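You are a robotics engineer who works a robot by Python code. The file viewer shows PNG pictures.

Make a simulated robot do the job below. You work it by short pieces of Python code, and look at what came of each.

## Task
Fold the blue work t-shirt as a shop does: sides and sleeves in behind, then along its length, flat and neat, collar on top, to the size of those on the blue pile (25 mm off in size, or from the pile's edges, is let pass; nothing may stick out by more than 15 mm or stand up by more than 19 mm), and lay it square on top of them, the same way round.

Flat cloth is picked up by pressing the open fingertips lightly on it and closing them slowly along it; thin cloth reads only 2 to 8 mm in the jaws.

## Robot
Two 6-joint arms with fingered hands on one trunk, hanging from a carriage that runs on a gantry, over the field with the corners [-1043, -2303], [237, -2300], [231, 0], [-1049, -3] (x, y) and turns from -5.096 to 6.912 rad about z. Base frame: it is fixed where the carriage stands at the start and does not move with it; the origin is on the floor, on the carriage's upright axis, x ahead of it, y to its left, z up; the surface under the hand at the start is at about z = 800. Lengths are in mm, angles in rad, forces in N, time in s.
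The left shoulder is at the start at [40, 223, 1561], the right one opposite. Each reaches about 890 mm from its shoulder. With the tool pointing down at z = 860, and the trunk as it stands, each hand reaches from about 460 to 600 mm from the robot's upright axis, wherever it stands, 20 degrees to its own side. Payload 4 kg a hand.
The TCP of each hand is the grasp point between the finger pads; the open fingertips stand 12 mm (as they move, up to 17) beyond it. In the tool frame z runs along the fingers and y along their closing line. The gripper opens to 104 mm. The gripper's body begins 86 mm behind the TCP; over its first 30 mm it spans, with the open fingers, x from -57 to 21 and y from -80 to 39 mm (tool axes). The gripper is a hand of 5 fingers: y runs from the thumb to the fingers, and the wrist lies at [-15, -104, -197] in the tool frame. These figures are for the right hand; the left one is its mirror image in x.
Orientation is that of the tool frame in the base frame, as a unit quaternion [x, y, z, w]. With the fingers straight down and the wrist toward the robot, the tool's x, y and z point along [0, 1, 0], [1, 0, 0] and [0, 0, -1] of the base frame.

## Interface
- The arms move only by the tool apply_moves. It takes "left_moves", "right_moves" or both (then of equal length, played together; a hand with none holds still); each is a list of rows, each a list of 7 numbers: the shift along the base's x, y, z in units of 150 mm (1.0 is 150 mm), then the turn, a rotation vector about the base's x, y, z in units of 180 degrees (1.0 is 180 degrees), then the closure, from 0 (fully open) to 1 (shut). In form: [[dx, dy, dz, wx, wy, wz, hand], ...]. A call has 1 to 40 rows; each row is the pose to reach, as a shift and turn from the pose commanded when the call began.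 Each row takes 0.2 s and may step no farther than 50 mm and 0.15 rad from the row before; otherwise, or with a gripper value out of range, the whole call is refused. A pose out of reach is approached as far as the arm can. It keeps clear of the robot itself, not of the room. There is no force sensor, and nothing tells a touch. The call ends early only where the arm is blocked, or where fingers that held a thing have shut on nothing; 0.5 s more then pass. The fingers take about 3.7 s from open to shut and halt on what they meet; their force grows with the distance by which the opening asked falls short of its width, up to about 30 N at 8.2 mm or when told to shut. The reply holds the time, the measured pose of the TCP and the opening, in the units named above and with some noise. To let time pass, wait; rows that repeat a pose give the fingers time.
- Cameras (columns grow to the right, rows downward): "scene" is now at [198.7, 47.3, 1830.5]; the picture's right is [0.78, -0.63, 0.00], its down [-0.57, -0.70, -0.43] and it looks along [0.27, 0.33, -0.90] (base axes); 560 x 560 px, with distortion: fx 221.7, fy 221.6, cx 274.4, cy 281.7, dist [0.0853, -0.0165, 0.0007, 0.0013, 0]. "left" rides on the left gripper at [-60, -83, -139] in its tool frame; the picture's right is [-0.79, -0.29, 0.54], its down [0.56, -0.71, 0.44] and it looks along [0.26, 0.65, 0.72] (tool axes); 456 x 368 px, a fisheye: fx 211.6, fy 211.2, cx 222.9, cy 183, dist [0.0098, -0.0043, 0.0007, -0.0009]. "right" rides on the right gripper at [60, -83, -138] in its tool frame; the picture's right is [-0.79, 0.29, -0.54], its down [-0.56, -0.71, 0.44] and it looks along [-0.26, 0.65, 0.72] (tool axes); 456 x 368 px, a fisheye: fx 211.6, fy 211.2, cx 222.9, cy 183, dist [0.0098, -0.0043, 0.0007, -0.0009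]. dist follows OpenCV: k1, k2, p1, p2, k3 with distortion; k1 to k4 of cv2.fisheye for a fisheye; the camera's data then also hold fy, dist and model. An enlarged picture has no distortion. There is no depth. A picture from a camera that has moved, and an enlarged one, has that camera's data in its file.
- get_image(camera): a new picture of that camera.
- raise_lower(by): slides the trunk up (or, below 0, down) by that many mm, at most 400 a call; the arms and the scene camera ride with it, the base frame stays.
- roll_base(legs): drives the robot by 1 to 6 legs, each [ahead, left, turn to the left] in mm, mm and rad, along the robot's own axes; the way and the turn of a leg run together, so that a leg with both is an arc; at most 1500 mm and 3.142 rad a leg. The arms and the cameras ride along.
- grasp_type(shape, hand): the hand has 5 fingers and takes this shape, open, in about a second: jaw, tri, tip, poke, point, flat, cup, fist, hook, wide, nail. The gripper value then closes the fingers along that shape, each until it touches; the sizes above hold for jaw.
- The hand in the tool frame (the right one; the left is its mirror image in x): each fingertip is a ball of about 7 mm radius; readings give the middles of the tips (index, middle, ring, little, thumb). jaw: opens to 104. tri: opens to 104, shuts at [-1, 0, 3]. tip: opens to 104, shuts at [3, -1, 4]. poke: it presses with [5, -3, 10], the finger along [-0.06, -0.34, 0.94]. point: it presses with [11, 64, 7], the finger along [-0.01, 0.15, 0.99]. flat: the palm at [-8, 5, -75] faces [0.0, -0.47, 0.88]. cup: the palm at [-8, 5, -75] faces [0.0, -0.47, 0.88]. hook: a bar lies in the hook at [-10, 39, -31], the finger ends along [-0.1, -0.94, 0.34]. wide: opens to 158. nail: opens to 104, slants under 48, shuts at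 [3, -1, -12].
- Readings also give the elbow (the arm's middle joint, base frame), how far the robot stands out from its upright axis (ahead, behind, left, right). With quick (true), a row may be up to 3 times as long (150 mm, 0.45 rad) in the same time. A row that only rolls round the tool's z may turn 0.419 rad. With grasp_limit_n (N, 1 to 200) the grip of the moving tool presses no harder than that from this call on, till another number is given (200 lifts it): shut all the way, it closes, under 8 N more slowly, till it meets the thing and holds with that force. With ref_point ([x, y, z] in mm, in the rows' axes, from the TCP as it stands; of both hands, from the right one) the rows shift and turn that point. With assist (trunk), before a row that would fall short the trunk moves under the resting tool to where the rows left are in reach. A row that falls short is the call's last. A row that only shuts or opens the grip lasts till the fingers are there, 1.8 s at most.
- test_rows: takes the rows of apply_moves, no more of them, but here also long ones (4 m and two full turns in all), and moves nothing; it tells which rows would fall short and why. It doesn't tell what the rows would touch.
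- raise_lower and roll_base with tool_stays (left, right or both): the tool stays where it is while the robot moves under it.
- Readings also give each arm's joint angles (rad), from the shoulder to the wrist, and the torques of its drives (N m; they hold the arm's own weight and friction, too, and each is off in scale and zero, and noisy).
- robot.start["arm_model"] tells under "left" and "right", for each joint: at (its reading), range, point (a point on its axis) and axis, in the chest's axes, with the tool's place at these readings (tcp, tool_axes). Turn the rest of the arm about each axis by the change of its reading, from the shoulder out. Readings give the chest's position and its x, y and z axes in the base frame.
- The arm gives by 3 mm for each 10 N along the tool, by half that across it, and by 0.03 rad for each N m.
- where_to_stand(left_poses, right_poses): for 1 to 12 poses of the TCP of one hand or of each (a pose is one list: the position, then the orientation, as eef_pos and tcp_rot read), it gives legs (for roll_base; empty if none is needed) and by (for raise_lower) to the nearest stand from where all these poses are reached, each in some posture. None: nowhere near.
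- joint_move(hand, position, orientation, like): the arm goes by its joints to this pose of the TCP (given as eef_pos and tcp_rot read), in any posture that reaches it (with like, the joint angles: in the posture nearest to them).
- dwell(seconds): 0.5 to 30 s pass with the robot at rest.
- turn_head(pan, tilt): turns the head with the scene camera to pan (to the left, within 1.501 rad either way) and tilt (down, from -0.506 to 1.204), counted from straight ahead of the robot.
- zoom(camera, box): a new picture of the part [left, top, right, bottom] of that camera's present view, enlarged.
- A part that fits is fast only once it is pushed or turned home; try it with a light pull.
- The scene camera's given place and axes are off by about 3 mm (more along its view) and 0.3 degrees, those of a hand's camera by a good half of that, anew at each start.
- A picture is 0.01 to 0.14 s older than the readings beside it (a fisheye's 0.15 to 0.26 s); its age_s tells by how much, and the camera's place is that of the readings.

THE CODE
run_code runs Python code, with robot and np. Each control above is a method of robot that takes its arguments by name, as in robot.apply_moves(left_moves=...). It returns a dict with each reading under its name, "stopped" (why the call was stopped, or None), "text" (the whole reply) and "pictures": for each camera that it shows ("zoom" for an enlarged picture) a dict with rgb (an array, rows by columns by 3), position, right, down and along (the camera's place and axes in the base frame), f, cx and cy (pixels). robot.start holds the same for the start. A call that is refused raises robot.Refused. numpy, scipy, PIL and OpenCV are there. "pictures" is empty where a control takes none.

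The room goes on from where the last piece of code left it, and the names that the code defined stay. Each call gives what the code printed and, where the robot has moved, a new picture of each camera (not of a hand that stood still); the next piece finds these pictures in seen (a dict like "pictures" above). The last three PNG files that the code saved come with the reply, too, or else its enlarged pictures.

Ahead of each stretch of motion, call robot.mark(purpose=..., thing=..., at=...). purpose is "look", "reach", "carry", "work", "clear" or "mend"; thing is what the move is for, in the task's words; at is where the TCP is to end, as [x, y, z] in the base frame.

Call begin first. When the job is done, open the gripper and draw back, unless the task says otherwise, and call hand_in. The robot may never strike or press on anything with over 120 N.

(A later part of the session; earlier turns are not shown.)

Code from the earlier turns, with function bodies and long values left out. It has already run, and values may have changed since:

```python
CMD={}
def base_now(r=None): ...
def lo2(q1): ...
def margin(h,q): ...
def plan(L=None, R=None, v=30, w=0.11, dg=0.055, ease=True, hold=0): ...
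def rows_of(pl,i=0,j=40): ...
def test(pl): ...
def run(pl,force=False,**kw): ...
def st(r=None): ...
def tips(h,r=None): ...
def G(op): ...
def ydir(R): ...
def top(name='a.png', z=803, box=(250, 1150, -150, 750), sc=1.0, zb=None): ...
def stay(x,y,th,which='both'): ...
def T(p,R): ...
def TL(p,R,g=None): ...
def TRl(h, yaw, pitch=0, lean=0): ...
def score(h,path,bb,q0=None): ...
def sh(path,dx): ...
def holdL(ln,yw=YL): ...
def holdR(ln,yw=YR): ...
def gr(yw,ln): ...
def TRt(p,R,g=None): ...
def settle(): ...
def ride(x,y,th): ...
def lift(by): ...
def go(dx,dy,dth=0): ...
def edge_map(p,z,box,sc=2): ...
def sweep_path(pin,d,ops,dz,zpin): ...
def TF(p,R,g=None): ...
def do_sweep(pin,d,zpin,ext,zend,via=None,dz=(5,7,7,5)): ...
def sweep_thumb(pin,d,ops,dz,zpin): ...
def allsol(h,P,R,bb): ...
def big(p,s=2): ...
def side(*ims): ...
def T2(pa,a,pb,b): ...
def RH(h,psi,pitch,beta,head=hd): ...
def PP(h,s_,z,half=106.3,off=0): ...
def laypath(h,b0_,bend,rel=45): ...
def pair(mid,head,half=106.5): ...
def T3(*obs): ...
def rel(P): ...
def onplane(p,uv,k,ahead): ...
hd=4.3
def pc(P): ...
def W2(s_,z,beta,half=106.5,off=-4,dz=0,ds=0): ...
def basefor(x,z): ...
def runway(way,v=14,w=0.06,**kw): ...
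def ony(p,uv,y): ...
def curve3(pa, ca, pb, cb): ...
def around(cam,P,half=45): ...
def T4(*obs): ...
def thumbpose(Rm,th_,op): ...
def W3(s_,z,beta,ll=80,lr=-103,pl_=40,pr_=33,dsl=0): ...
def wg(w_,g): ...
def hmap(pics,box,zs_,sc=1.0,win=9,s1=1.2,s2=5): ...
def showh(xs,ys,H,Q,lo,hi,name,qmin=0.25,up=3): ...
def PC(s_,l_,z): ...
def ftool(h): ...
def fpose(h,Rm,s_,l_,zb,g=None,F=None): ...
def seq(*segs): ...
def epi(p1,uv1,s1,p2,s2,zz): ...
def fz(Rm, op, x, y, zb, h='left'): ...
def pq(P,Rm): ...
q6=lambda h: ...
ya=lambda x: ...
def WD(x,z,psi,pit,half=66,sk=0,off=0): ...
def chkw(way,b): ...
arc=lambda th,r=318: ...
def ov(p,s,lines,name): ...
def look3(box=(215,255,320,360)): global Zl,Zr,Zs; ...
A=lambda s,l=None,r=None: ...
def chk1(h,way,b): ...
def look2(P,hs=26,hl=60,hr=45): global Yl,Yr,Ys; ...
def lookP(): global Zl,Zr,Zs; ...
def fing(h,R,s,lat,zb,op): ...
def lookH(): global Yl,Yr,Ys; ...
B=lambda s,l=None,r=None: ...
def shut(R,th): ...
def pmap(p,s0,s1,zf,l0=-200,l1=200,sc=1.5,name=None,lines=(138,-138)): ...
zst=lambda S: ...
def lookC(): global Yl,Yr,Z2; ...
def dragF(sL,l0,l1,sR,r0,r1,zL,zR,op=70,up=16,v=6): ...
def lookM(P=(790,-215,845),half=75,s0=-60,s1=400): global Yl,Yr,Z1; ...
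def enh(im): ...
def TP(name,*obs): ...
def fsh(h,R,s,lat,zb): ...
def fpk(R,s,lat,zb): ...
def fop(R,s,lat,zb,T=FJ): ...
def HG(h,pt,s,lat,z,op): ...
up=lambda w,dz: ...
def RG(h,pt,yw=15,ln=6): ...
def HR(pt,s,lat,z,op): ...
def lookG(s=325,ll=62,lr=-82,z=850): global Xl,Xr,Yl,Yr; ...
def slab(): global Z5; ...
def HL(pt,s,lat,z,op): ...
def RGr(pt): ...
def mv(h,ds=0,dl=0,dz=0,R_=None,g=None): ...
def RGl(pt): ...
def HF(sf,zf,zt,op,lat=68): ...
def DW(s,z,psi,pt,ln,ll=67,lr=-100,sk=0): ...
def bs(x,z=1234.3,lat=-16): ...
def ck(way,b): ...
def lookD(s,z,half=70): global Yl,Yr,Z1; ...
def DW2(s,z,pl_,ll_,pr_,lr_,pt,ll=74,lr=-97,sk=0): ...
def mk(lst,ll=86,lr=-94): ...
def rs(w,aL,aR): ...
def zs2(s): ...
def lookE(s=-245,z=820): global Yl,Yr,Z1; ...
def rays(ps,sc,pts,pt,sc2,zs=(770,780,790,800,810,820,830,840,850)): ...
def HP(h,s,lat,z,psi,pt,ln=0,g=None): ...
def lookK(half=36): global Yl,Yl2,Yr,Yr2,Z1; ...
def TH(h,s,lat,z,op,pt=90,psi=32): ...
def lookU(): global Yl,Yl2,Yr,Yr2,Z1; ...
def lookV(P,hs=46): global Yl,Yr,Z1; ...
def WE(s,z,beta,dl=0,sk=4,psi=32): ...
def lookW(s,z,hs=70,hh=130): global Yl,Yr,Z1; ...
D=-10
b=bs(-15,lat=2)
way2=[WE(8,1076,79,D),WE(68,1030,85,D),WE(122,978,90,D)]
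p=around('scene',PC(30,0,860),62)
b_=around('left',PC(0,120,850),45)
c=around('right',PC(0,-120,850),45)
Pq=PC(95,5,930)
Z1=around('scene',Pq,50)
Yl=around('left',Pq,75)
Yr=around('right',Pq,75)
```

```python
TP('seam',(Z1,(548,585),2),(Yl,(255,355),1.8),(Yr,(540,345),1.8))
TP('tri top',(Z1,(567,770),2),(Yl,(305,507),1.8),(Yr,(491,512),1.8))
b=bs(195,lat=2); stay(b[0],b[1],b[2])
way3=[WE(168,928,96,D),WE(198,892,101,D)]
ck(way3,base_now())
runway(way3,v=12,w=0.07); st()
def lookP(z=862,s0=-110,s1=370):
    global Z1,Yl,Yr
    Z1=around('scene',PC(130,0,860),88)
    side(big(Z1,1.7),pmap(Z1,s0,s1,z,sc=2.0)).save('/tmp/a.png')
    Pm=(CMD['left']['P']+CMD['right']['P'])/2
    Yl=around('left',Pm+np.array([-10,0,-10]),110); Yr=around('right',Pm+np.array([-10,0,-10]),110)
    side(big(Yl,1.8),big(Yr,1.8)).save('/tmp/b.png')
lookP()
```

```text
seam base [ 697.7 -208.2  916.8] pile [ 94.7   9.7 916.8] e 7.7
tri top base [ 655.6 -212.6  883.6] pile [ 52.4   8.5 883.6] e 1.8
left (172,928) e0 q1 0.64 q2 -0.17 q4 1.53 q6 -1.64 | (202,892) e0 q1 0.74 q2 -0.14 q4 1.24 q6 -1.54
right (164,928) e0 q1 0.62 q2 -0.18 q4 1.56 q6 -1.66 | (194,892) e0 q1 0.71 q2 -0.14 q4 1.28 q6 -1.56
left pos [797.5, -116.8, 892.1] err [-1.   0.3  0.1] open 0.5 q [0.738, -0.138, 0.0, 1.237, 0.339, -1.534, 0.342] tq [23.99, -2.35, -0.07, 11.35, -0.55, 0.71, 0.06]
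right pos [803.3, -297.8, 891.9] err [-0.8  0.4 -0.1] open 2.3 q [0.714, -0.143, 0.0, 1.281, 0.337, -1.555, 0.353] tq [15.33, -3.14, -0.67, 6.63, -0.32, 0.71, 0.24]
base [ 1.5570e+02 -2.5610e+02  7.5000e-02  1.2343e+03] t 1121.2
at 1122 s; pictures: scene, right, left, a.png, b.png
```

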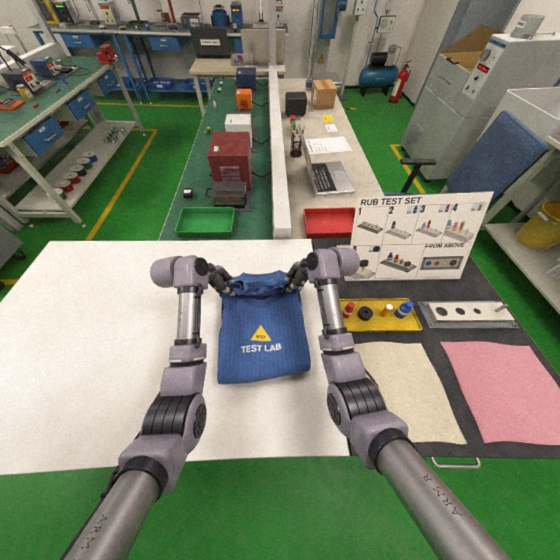

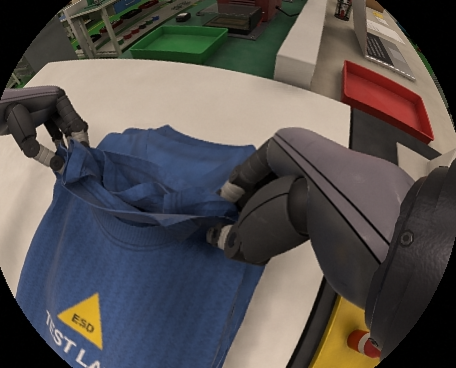

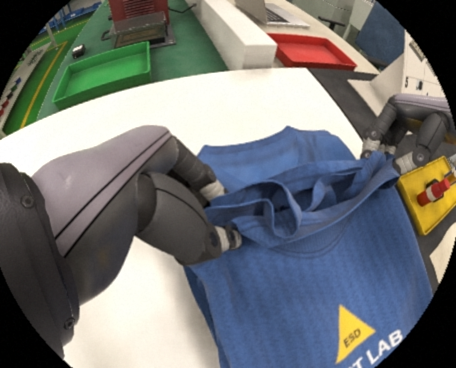

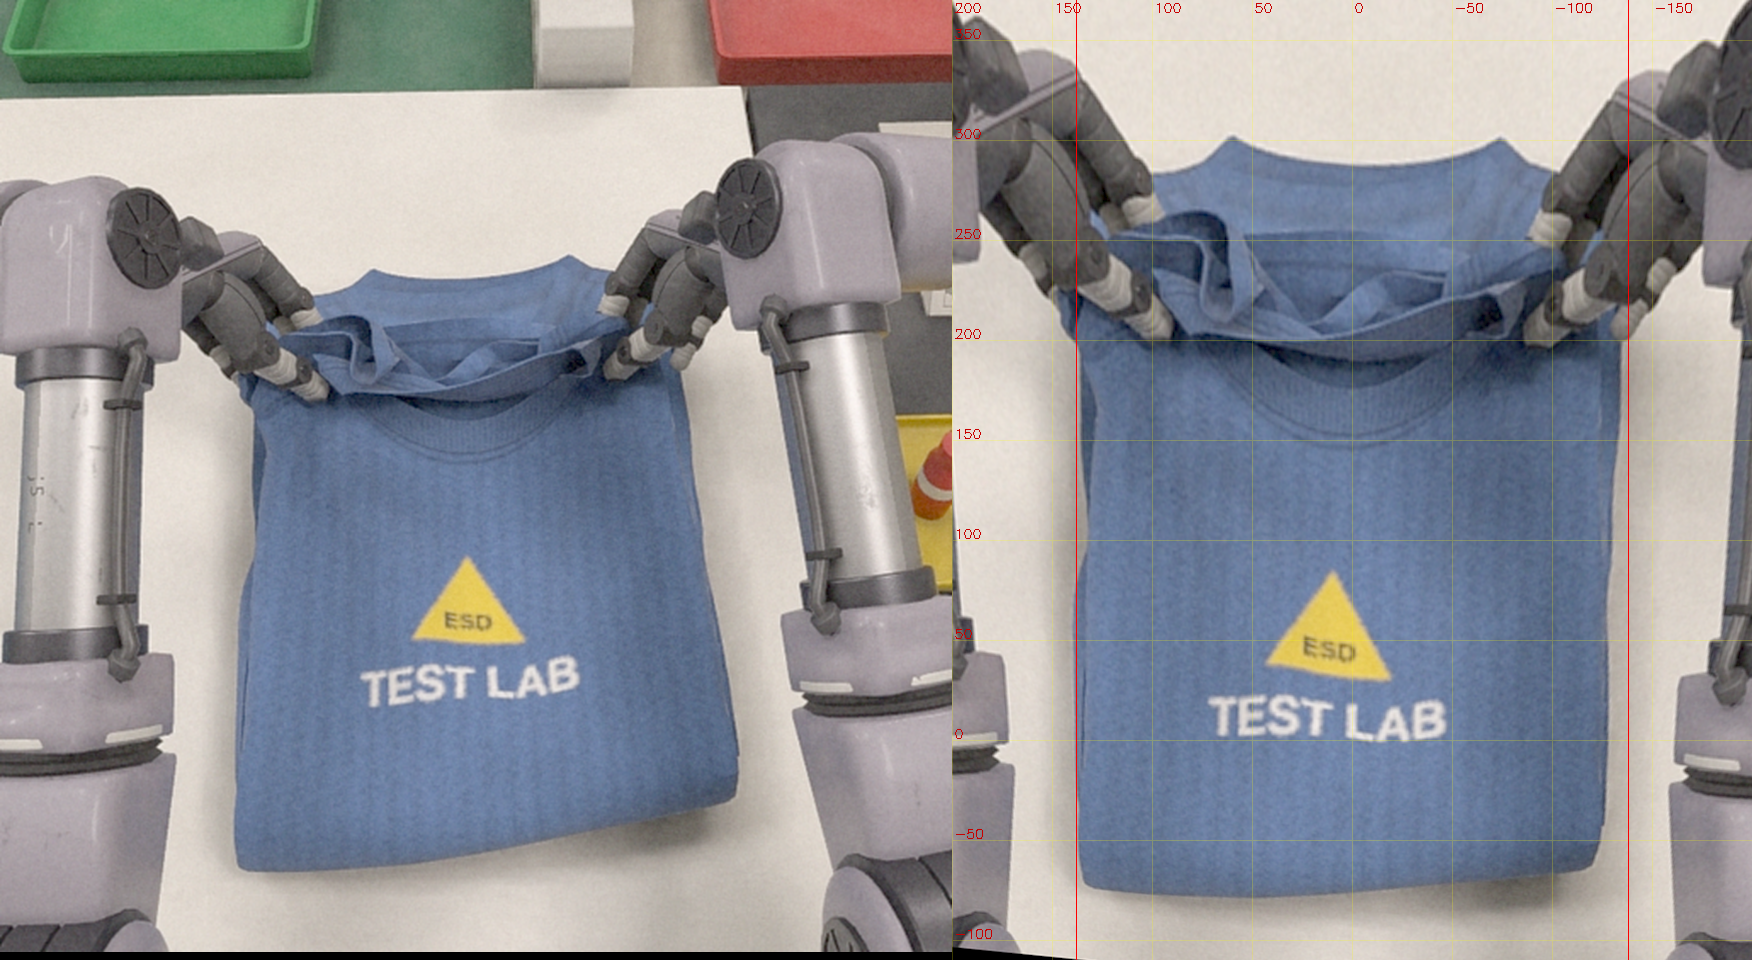

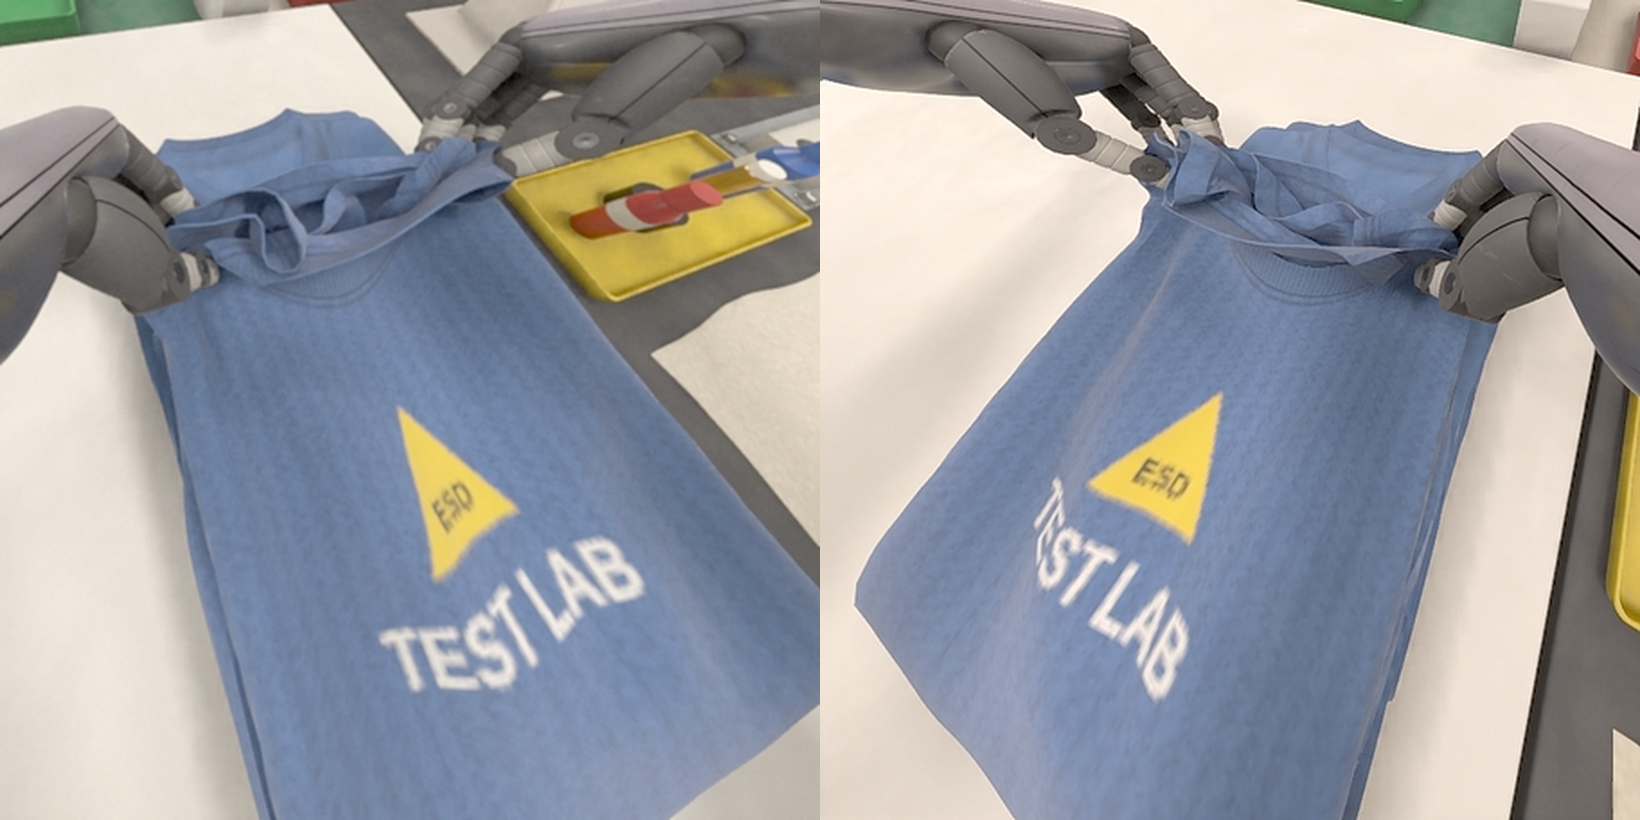

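```python
way3=[WE(214,881,103,D),WE(229,875,105,D)]
ck(way3,base_now())
runway(way3,v=8,w=0.06); st()
for h in ('left','right'): print(np.round([pc(t) for t in tips(h)],0))
lookP()
```

```text
left (218,881) e0 q1 0.82 q2 -0.13 q4 1.06 q6 -1.47 | (233,875) e0 q1 0.91 q2 -0.12 q4 0.88 q6 -1.42
right (210,881) e0 q1 0.79 q2 -0.13 q4 1.12 q6 -1.50 | (225,875) e0 q1 0.87 q2 -0.12 q4 0.95 q6 -1.45
left pos [828.4, -114.6, 875.0] err [-1.   0.2  0. ] open 0.5 q [0.899, -0.119, 0.0, 0.895, 0.367, -1.421, 0.325] tq [25.96, -1.53, 0.01, 11.61, -0.71, 0.73, 0.01]
right pos [834.3, -296.5, 875.3] err [-0.7 -0.6  0.3] open 2.3 q [0.866, -0.119, 0.0, 0.958, 0.372, -1.452, 0.328] tq [16.82, -1.64, -0.5, 6.11, -0.43, 0.69, 0.08]
base [ 1.5600e+02 -2.5620e+02  7.5000e-02  1.2343e+03] t 1123.2
[[240.  86. 872.]
 [237. 100. 864.]
 [233. 115. 860.]
 [232. 137. 862.]
 [220.  95. 875.]]
[[ 232.  -81.  872.]
 [ 230.  -95.  864.]
 [ 224. -110.  861.]
 [ 228. -132.  860.]
 [ 217.  -90.  875.]]
at 1124 s; pictures: scene, right, left, a.png, b.png
```

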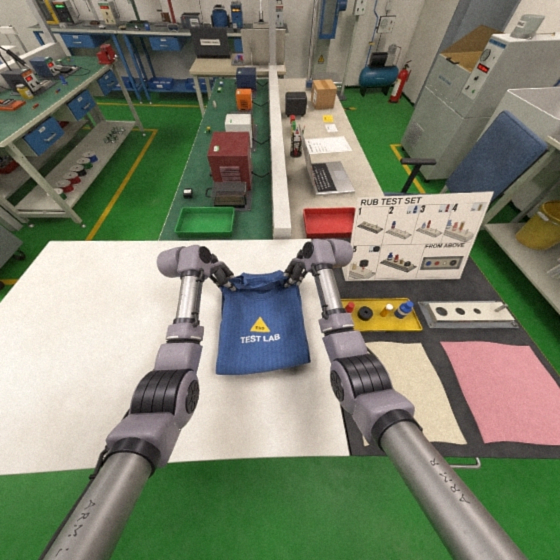

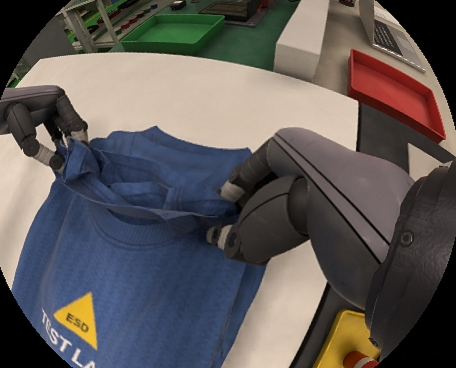

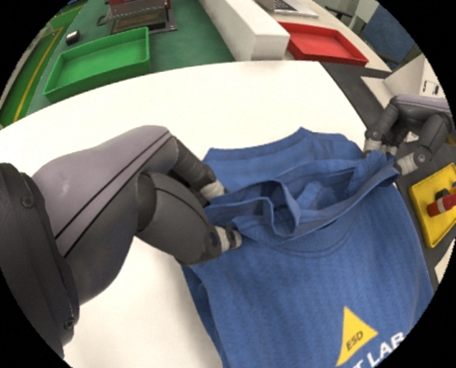

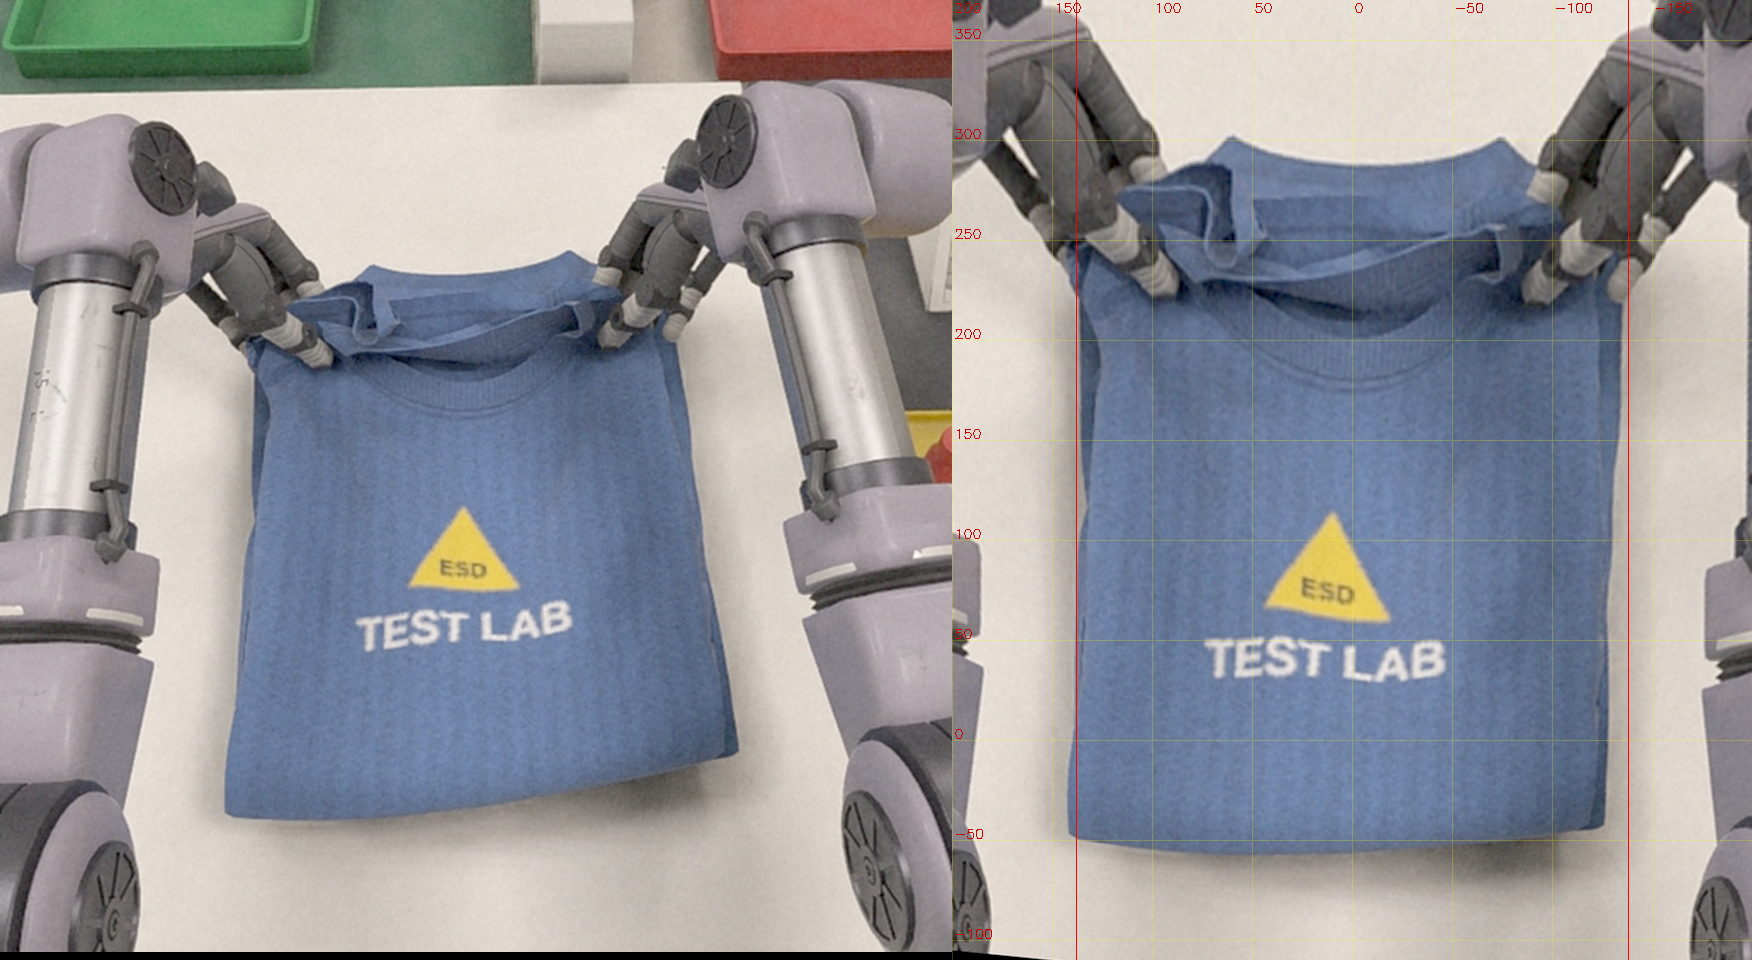

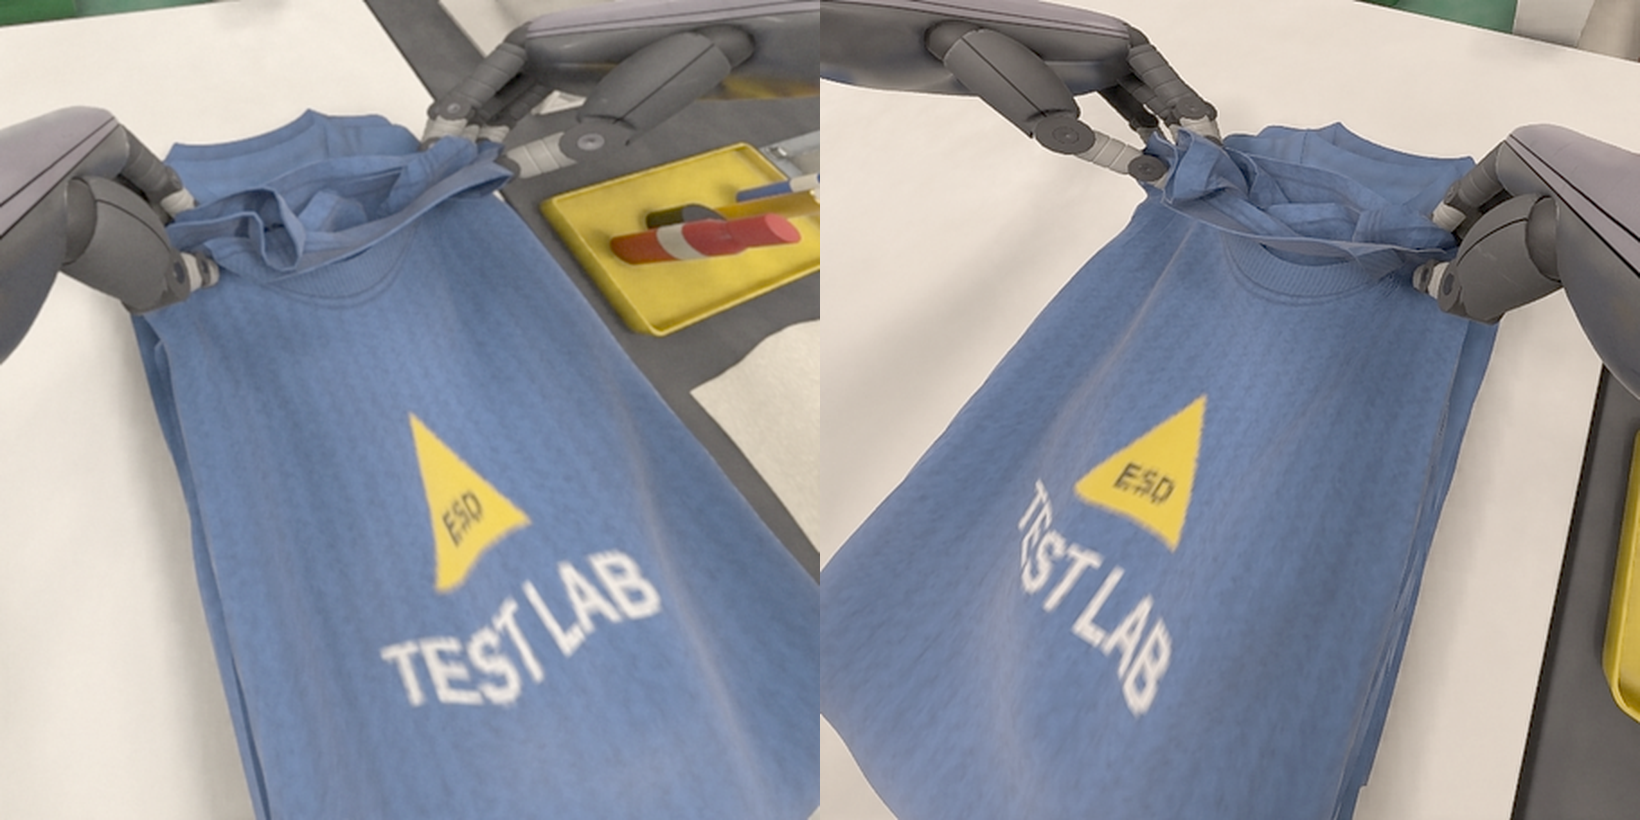

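```python
D=-16
runway([WE(242,875,105,D,sk=3)],v=6,w=0.06); st(); lookP()
```

```text
left pos [841.1, -119.4, 874.2] err [-0.7  0.5 -0.8] open 0.5 q [0.965, -0.124, 0.0, 0.766, 0.37, -1.358, 0.309] tq [26.76, -1.94, 0.07, 11.73, -0.53, 0.66, 0.0]
right pos [848.3, -300.9, 874.5] err [-1.1 -0.1 -0.5] open 2.3 q [0.93, -0.103, 0.0, 0.836, 0.393, -1.396, 0.302] tq [17.14, -0.76, 0.03, 7.09, -0.5, 0.77, 0.04]
base [ 1.5590e+02 -2.5610e+02  7.5000e-02  1.2343e+03] t 1124.6
at 1125 s; pictures: scene, right, left, a.png, b.png
```

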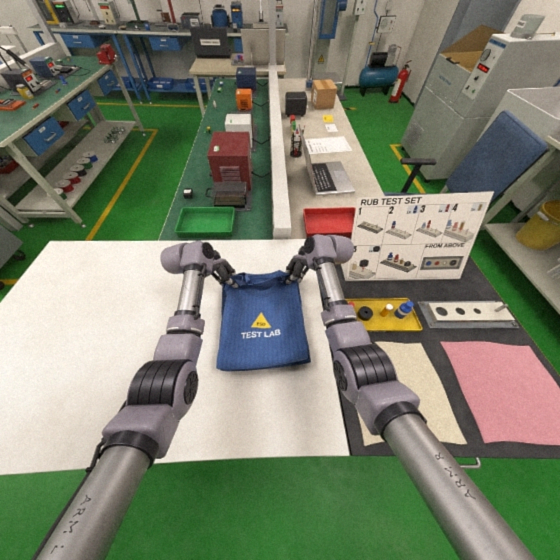

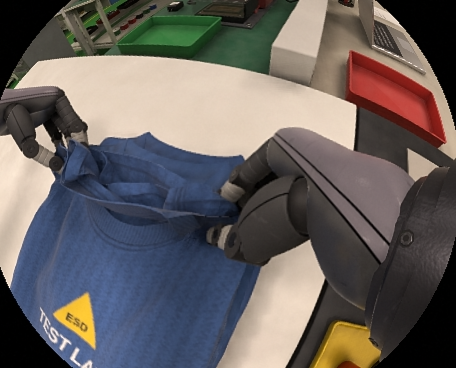

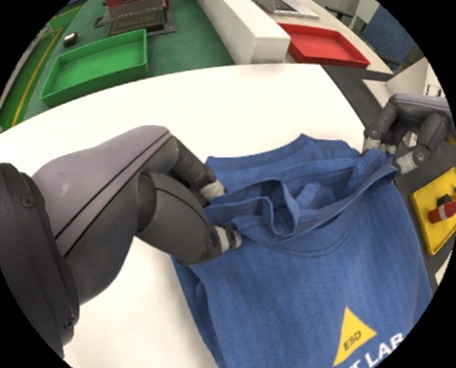

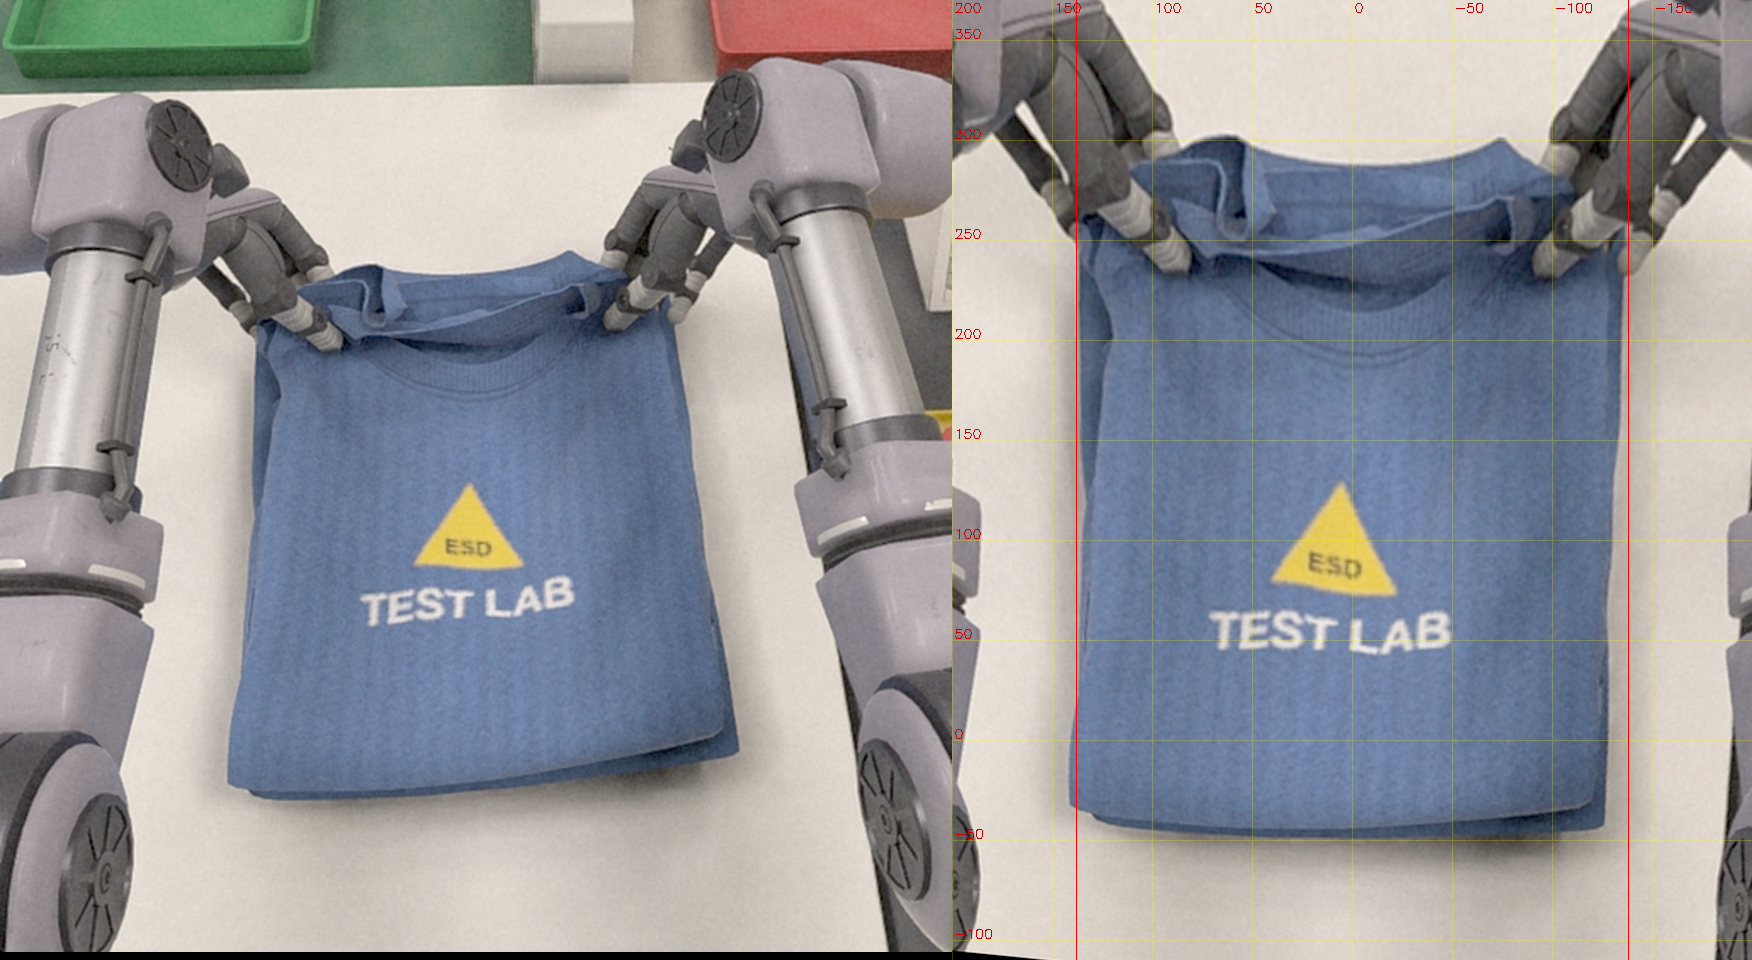

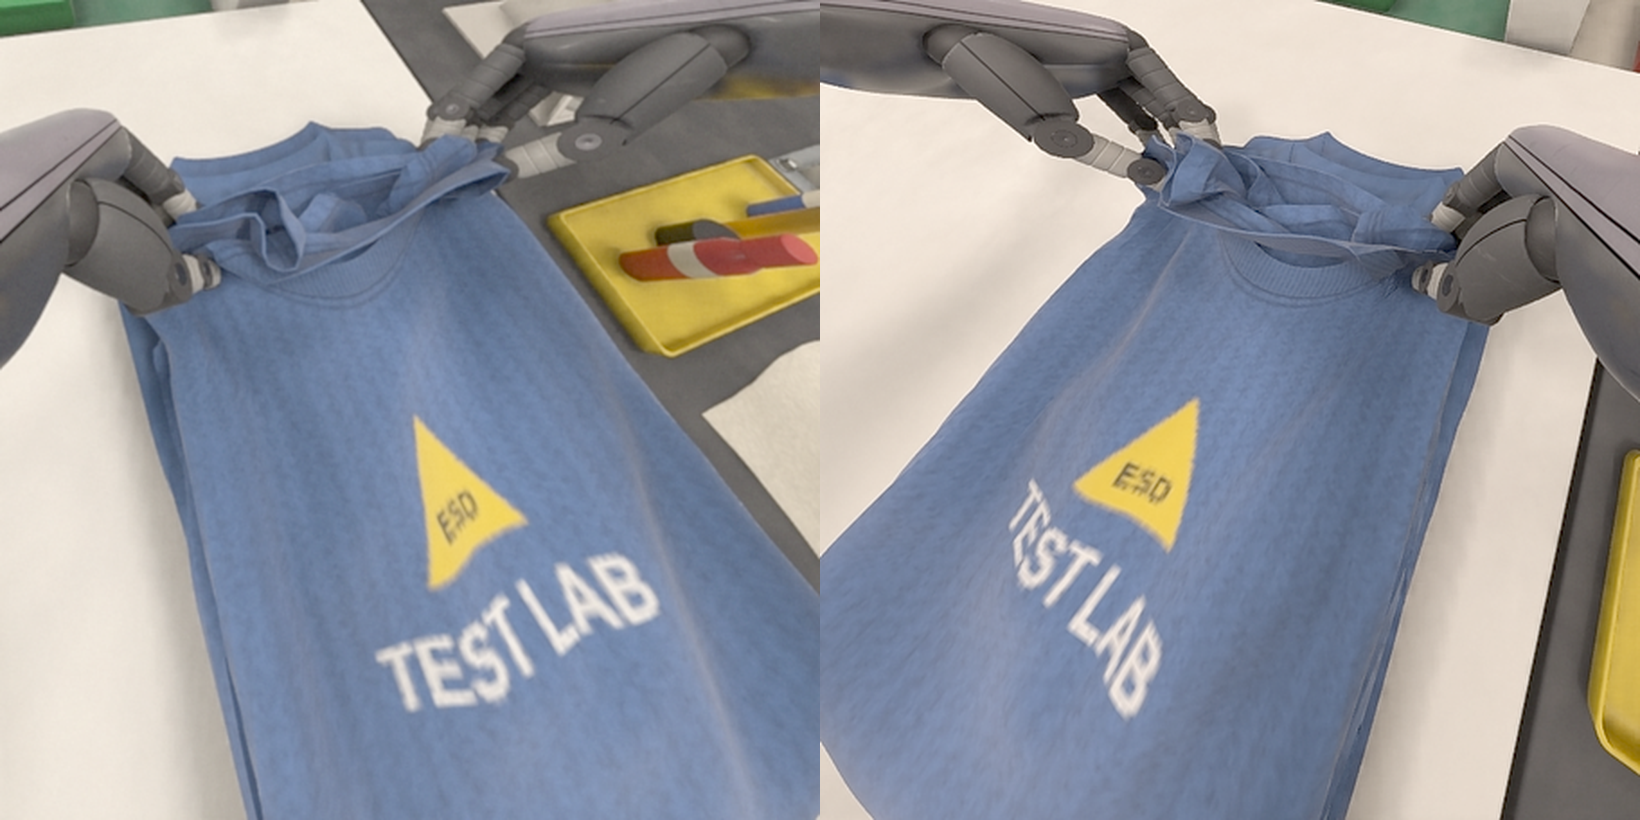

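```python
def TE(h,s,lat,z,op,beta,psi=32):
    return thumbpose(RH(h,psi,84,beta,hd),PC(s,lat,z),op)
w0=((PC(245,94,874),RH('left',32,84,105,hd),None),(PC(239,-94,874),RH('right',32,84,105,hd),None))
runway([w0],v=6,w=0.06)
print(np.round(pc(tips('left')[4]),0),np.round(pc(tips('right')[4]),0))
robot.mark(purpose='clear',thing='blue work t-shirt',at=list(PC(290,94,875)))
wy=[(TE('left',236,96,875,22,97),TE('right',230,-96,875,22,97)),
    (TE('left',246,96,873,52,84),TE('right',240,-96,873,52,84))]
ck(wy,base_now())
runway(wy,v=8,w=0.06,dg=0.05); st()
for h in ('left','right'): print(np.round([pc(t) for t in tips(h)],0))
lookP()
```

```text
[232.  95. 874.] [231. -95. 875.]
left (255,873) e0 q1 0.89 q2 -0.11 q4 0.89 q6 -1.28 | (280,876) e0 q1 0.82 q2 -0.11 q4 0.96 q6 -1.10
right (249,873) e0 q1 0.86 q2 -0.10 q4 0.94 q6 -1.31 | (274,876) e0 q1 0.80 q2 -0.11 q4 1.01 q6 -1.12
left pos [875.4, -108.7, 875.8] err [-0.6 -0.1 -0.3] open 50.6 q [0.82, -0.115, 0.0, 0.97, 0.401, -1.098, 0.134] tq [25.18, -1.14, 0.07, 11.86, -0.4, 0.82, -0.06]
right pos [883.8, -299.5, 875.8] err [-0.6  0.4 -0.3] open 47.8 q [0.799, -0.108, 0.0, 1.012, 0.405, -1.124, 0.134] tq [16.34, -1.8, -0.38, 7.32, -0.3, 0.83, 0.09]
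base [ 1.5590e+02 -2.5610e+02  7.5000e-02  1.2343e+03] t 1128.2
[[311.  84. 878.]
 [313. 100. 868.]
 [313. 118. 862.]
 [315. 143. 860.]
 [246.  97. 872.]]
[[ 305.  -85.  877.]
 [ 306. -100.  868.]
 [ 307. -118.  861.]
 [ 309. -142.  861.]
 [ 240.  -95.  872.]]
at 1128 s; pictures: scene, right, left, a.png, b.png
```

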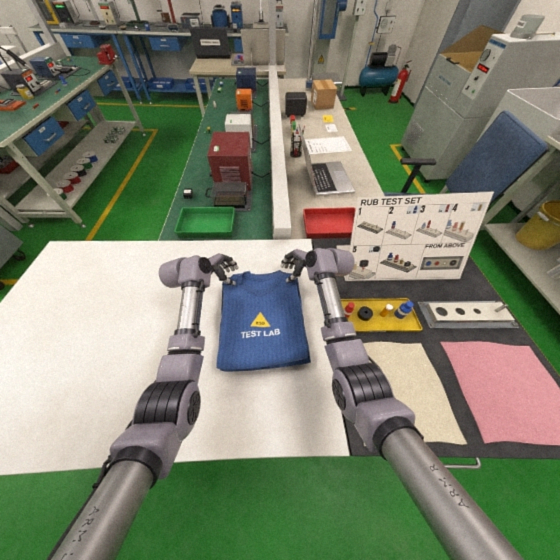

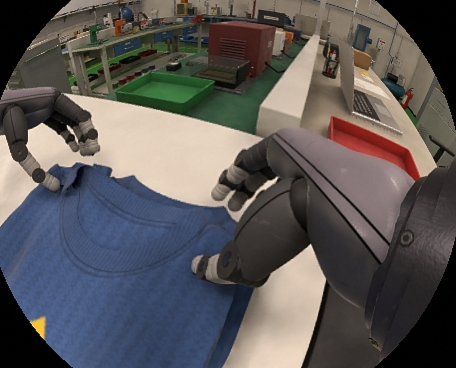

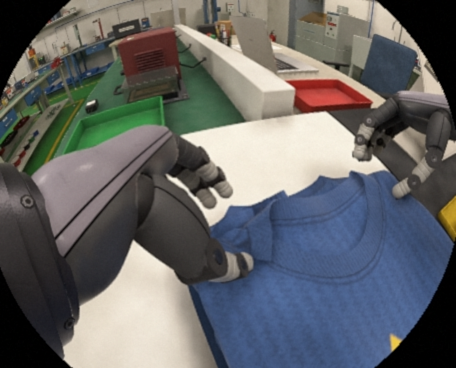

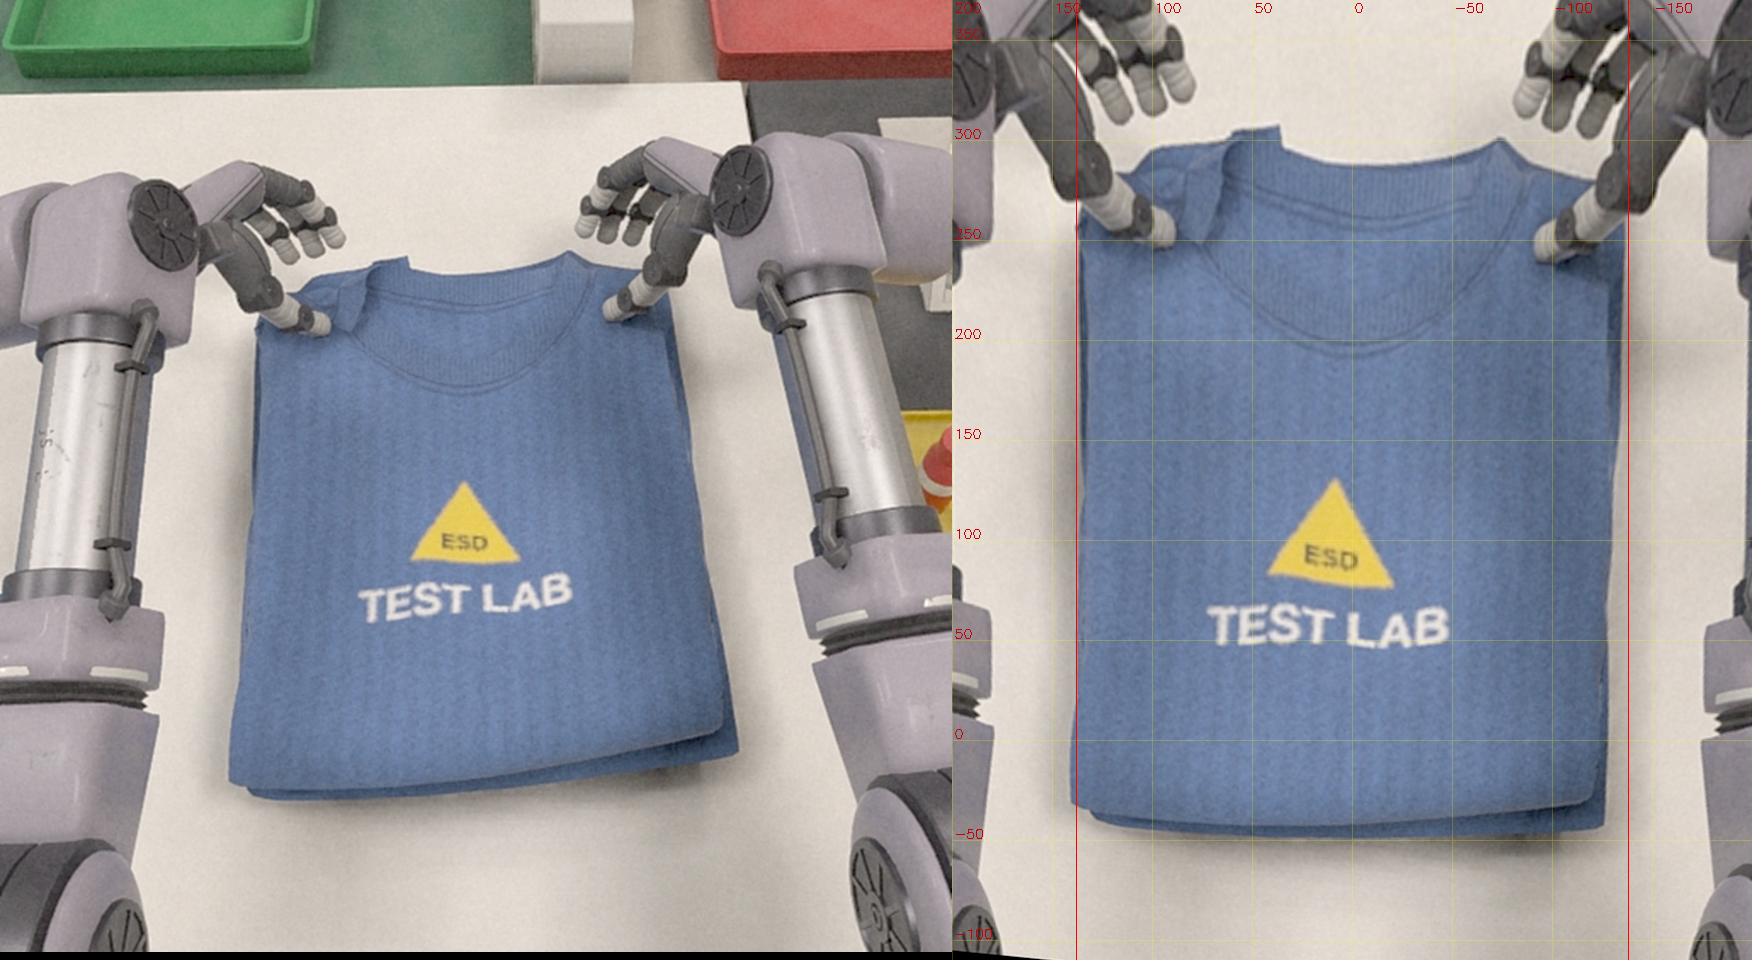

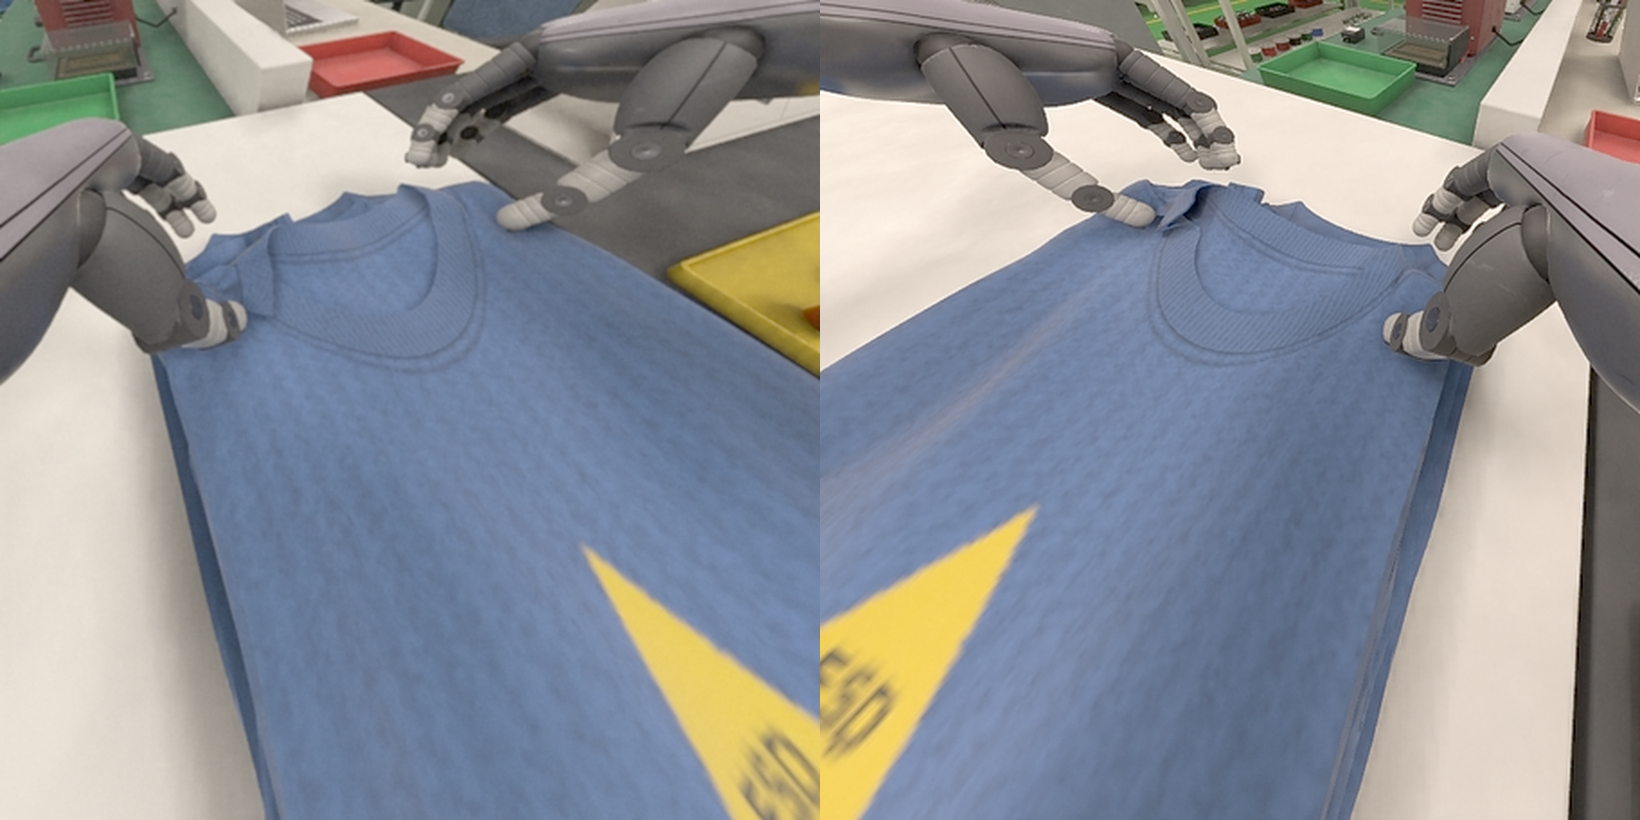

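```python
Pq=PC(275,70,865)
Z1=around('scene',Pq,22); Yl=around('left',Pq,50); Yr=around('right',Pq,36)
big(Z1,2).save('/tmp/a.png'); side(big(Yl,1.8),big(Yr,1.8)).save('/tmp/b.png')
```

```text
at 1128 s; pictures: a.png, b.png
```

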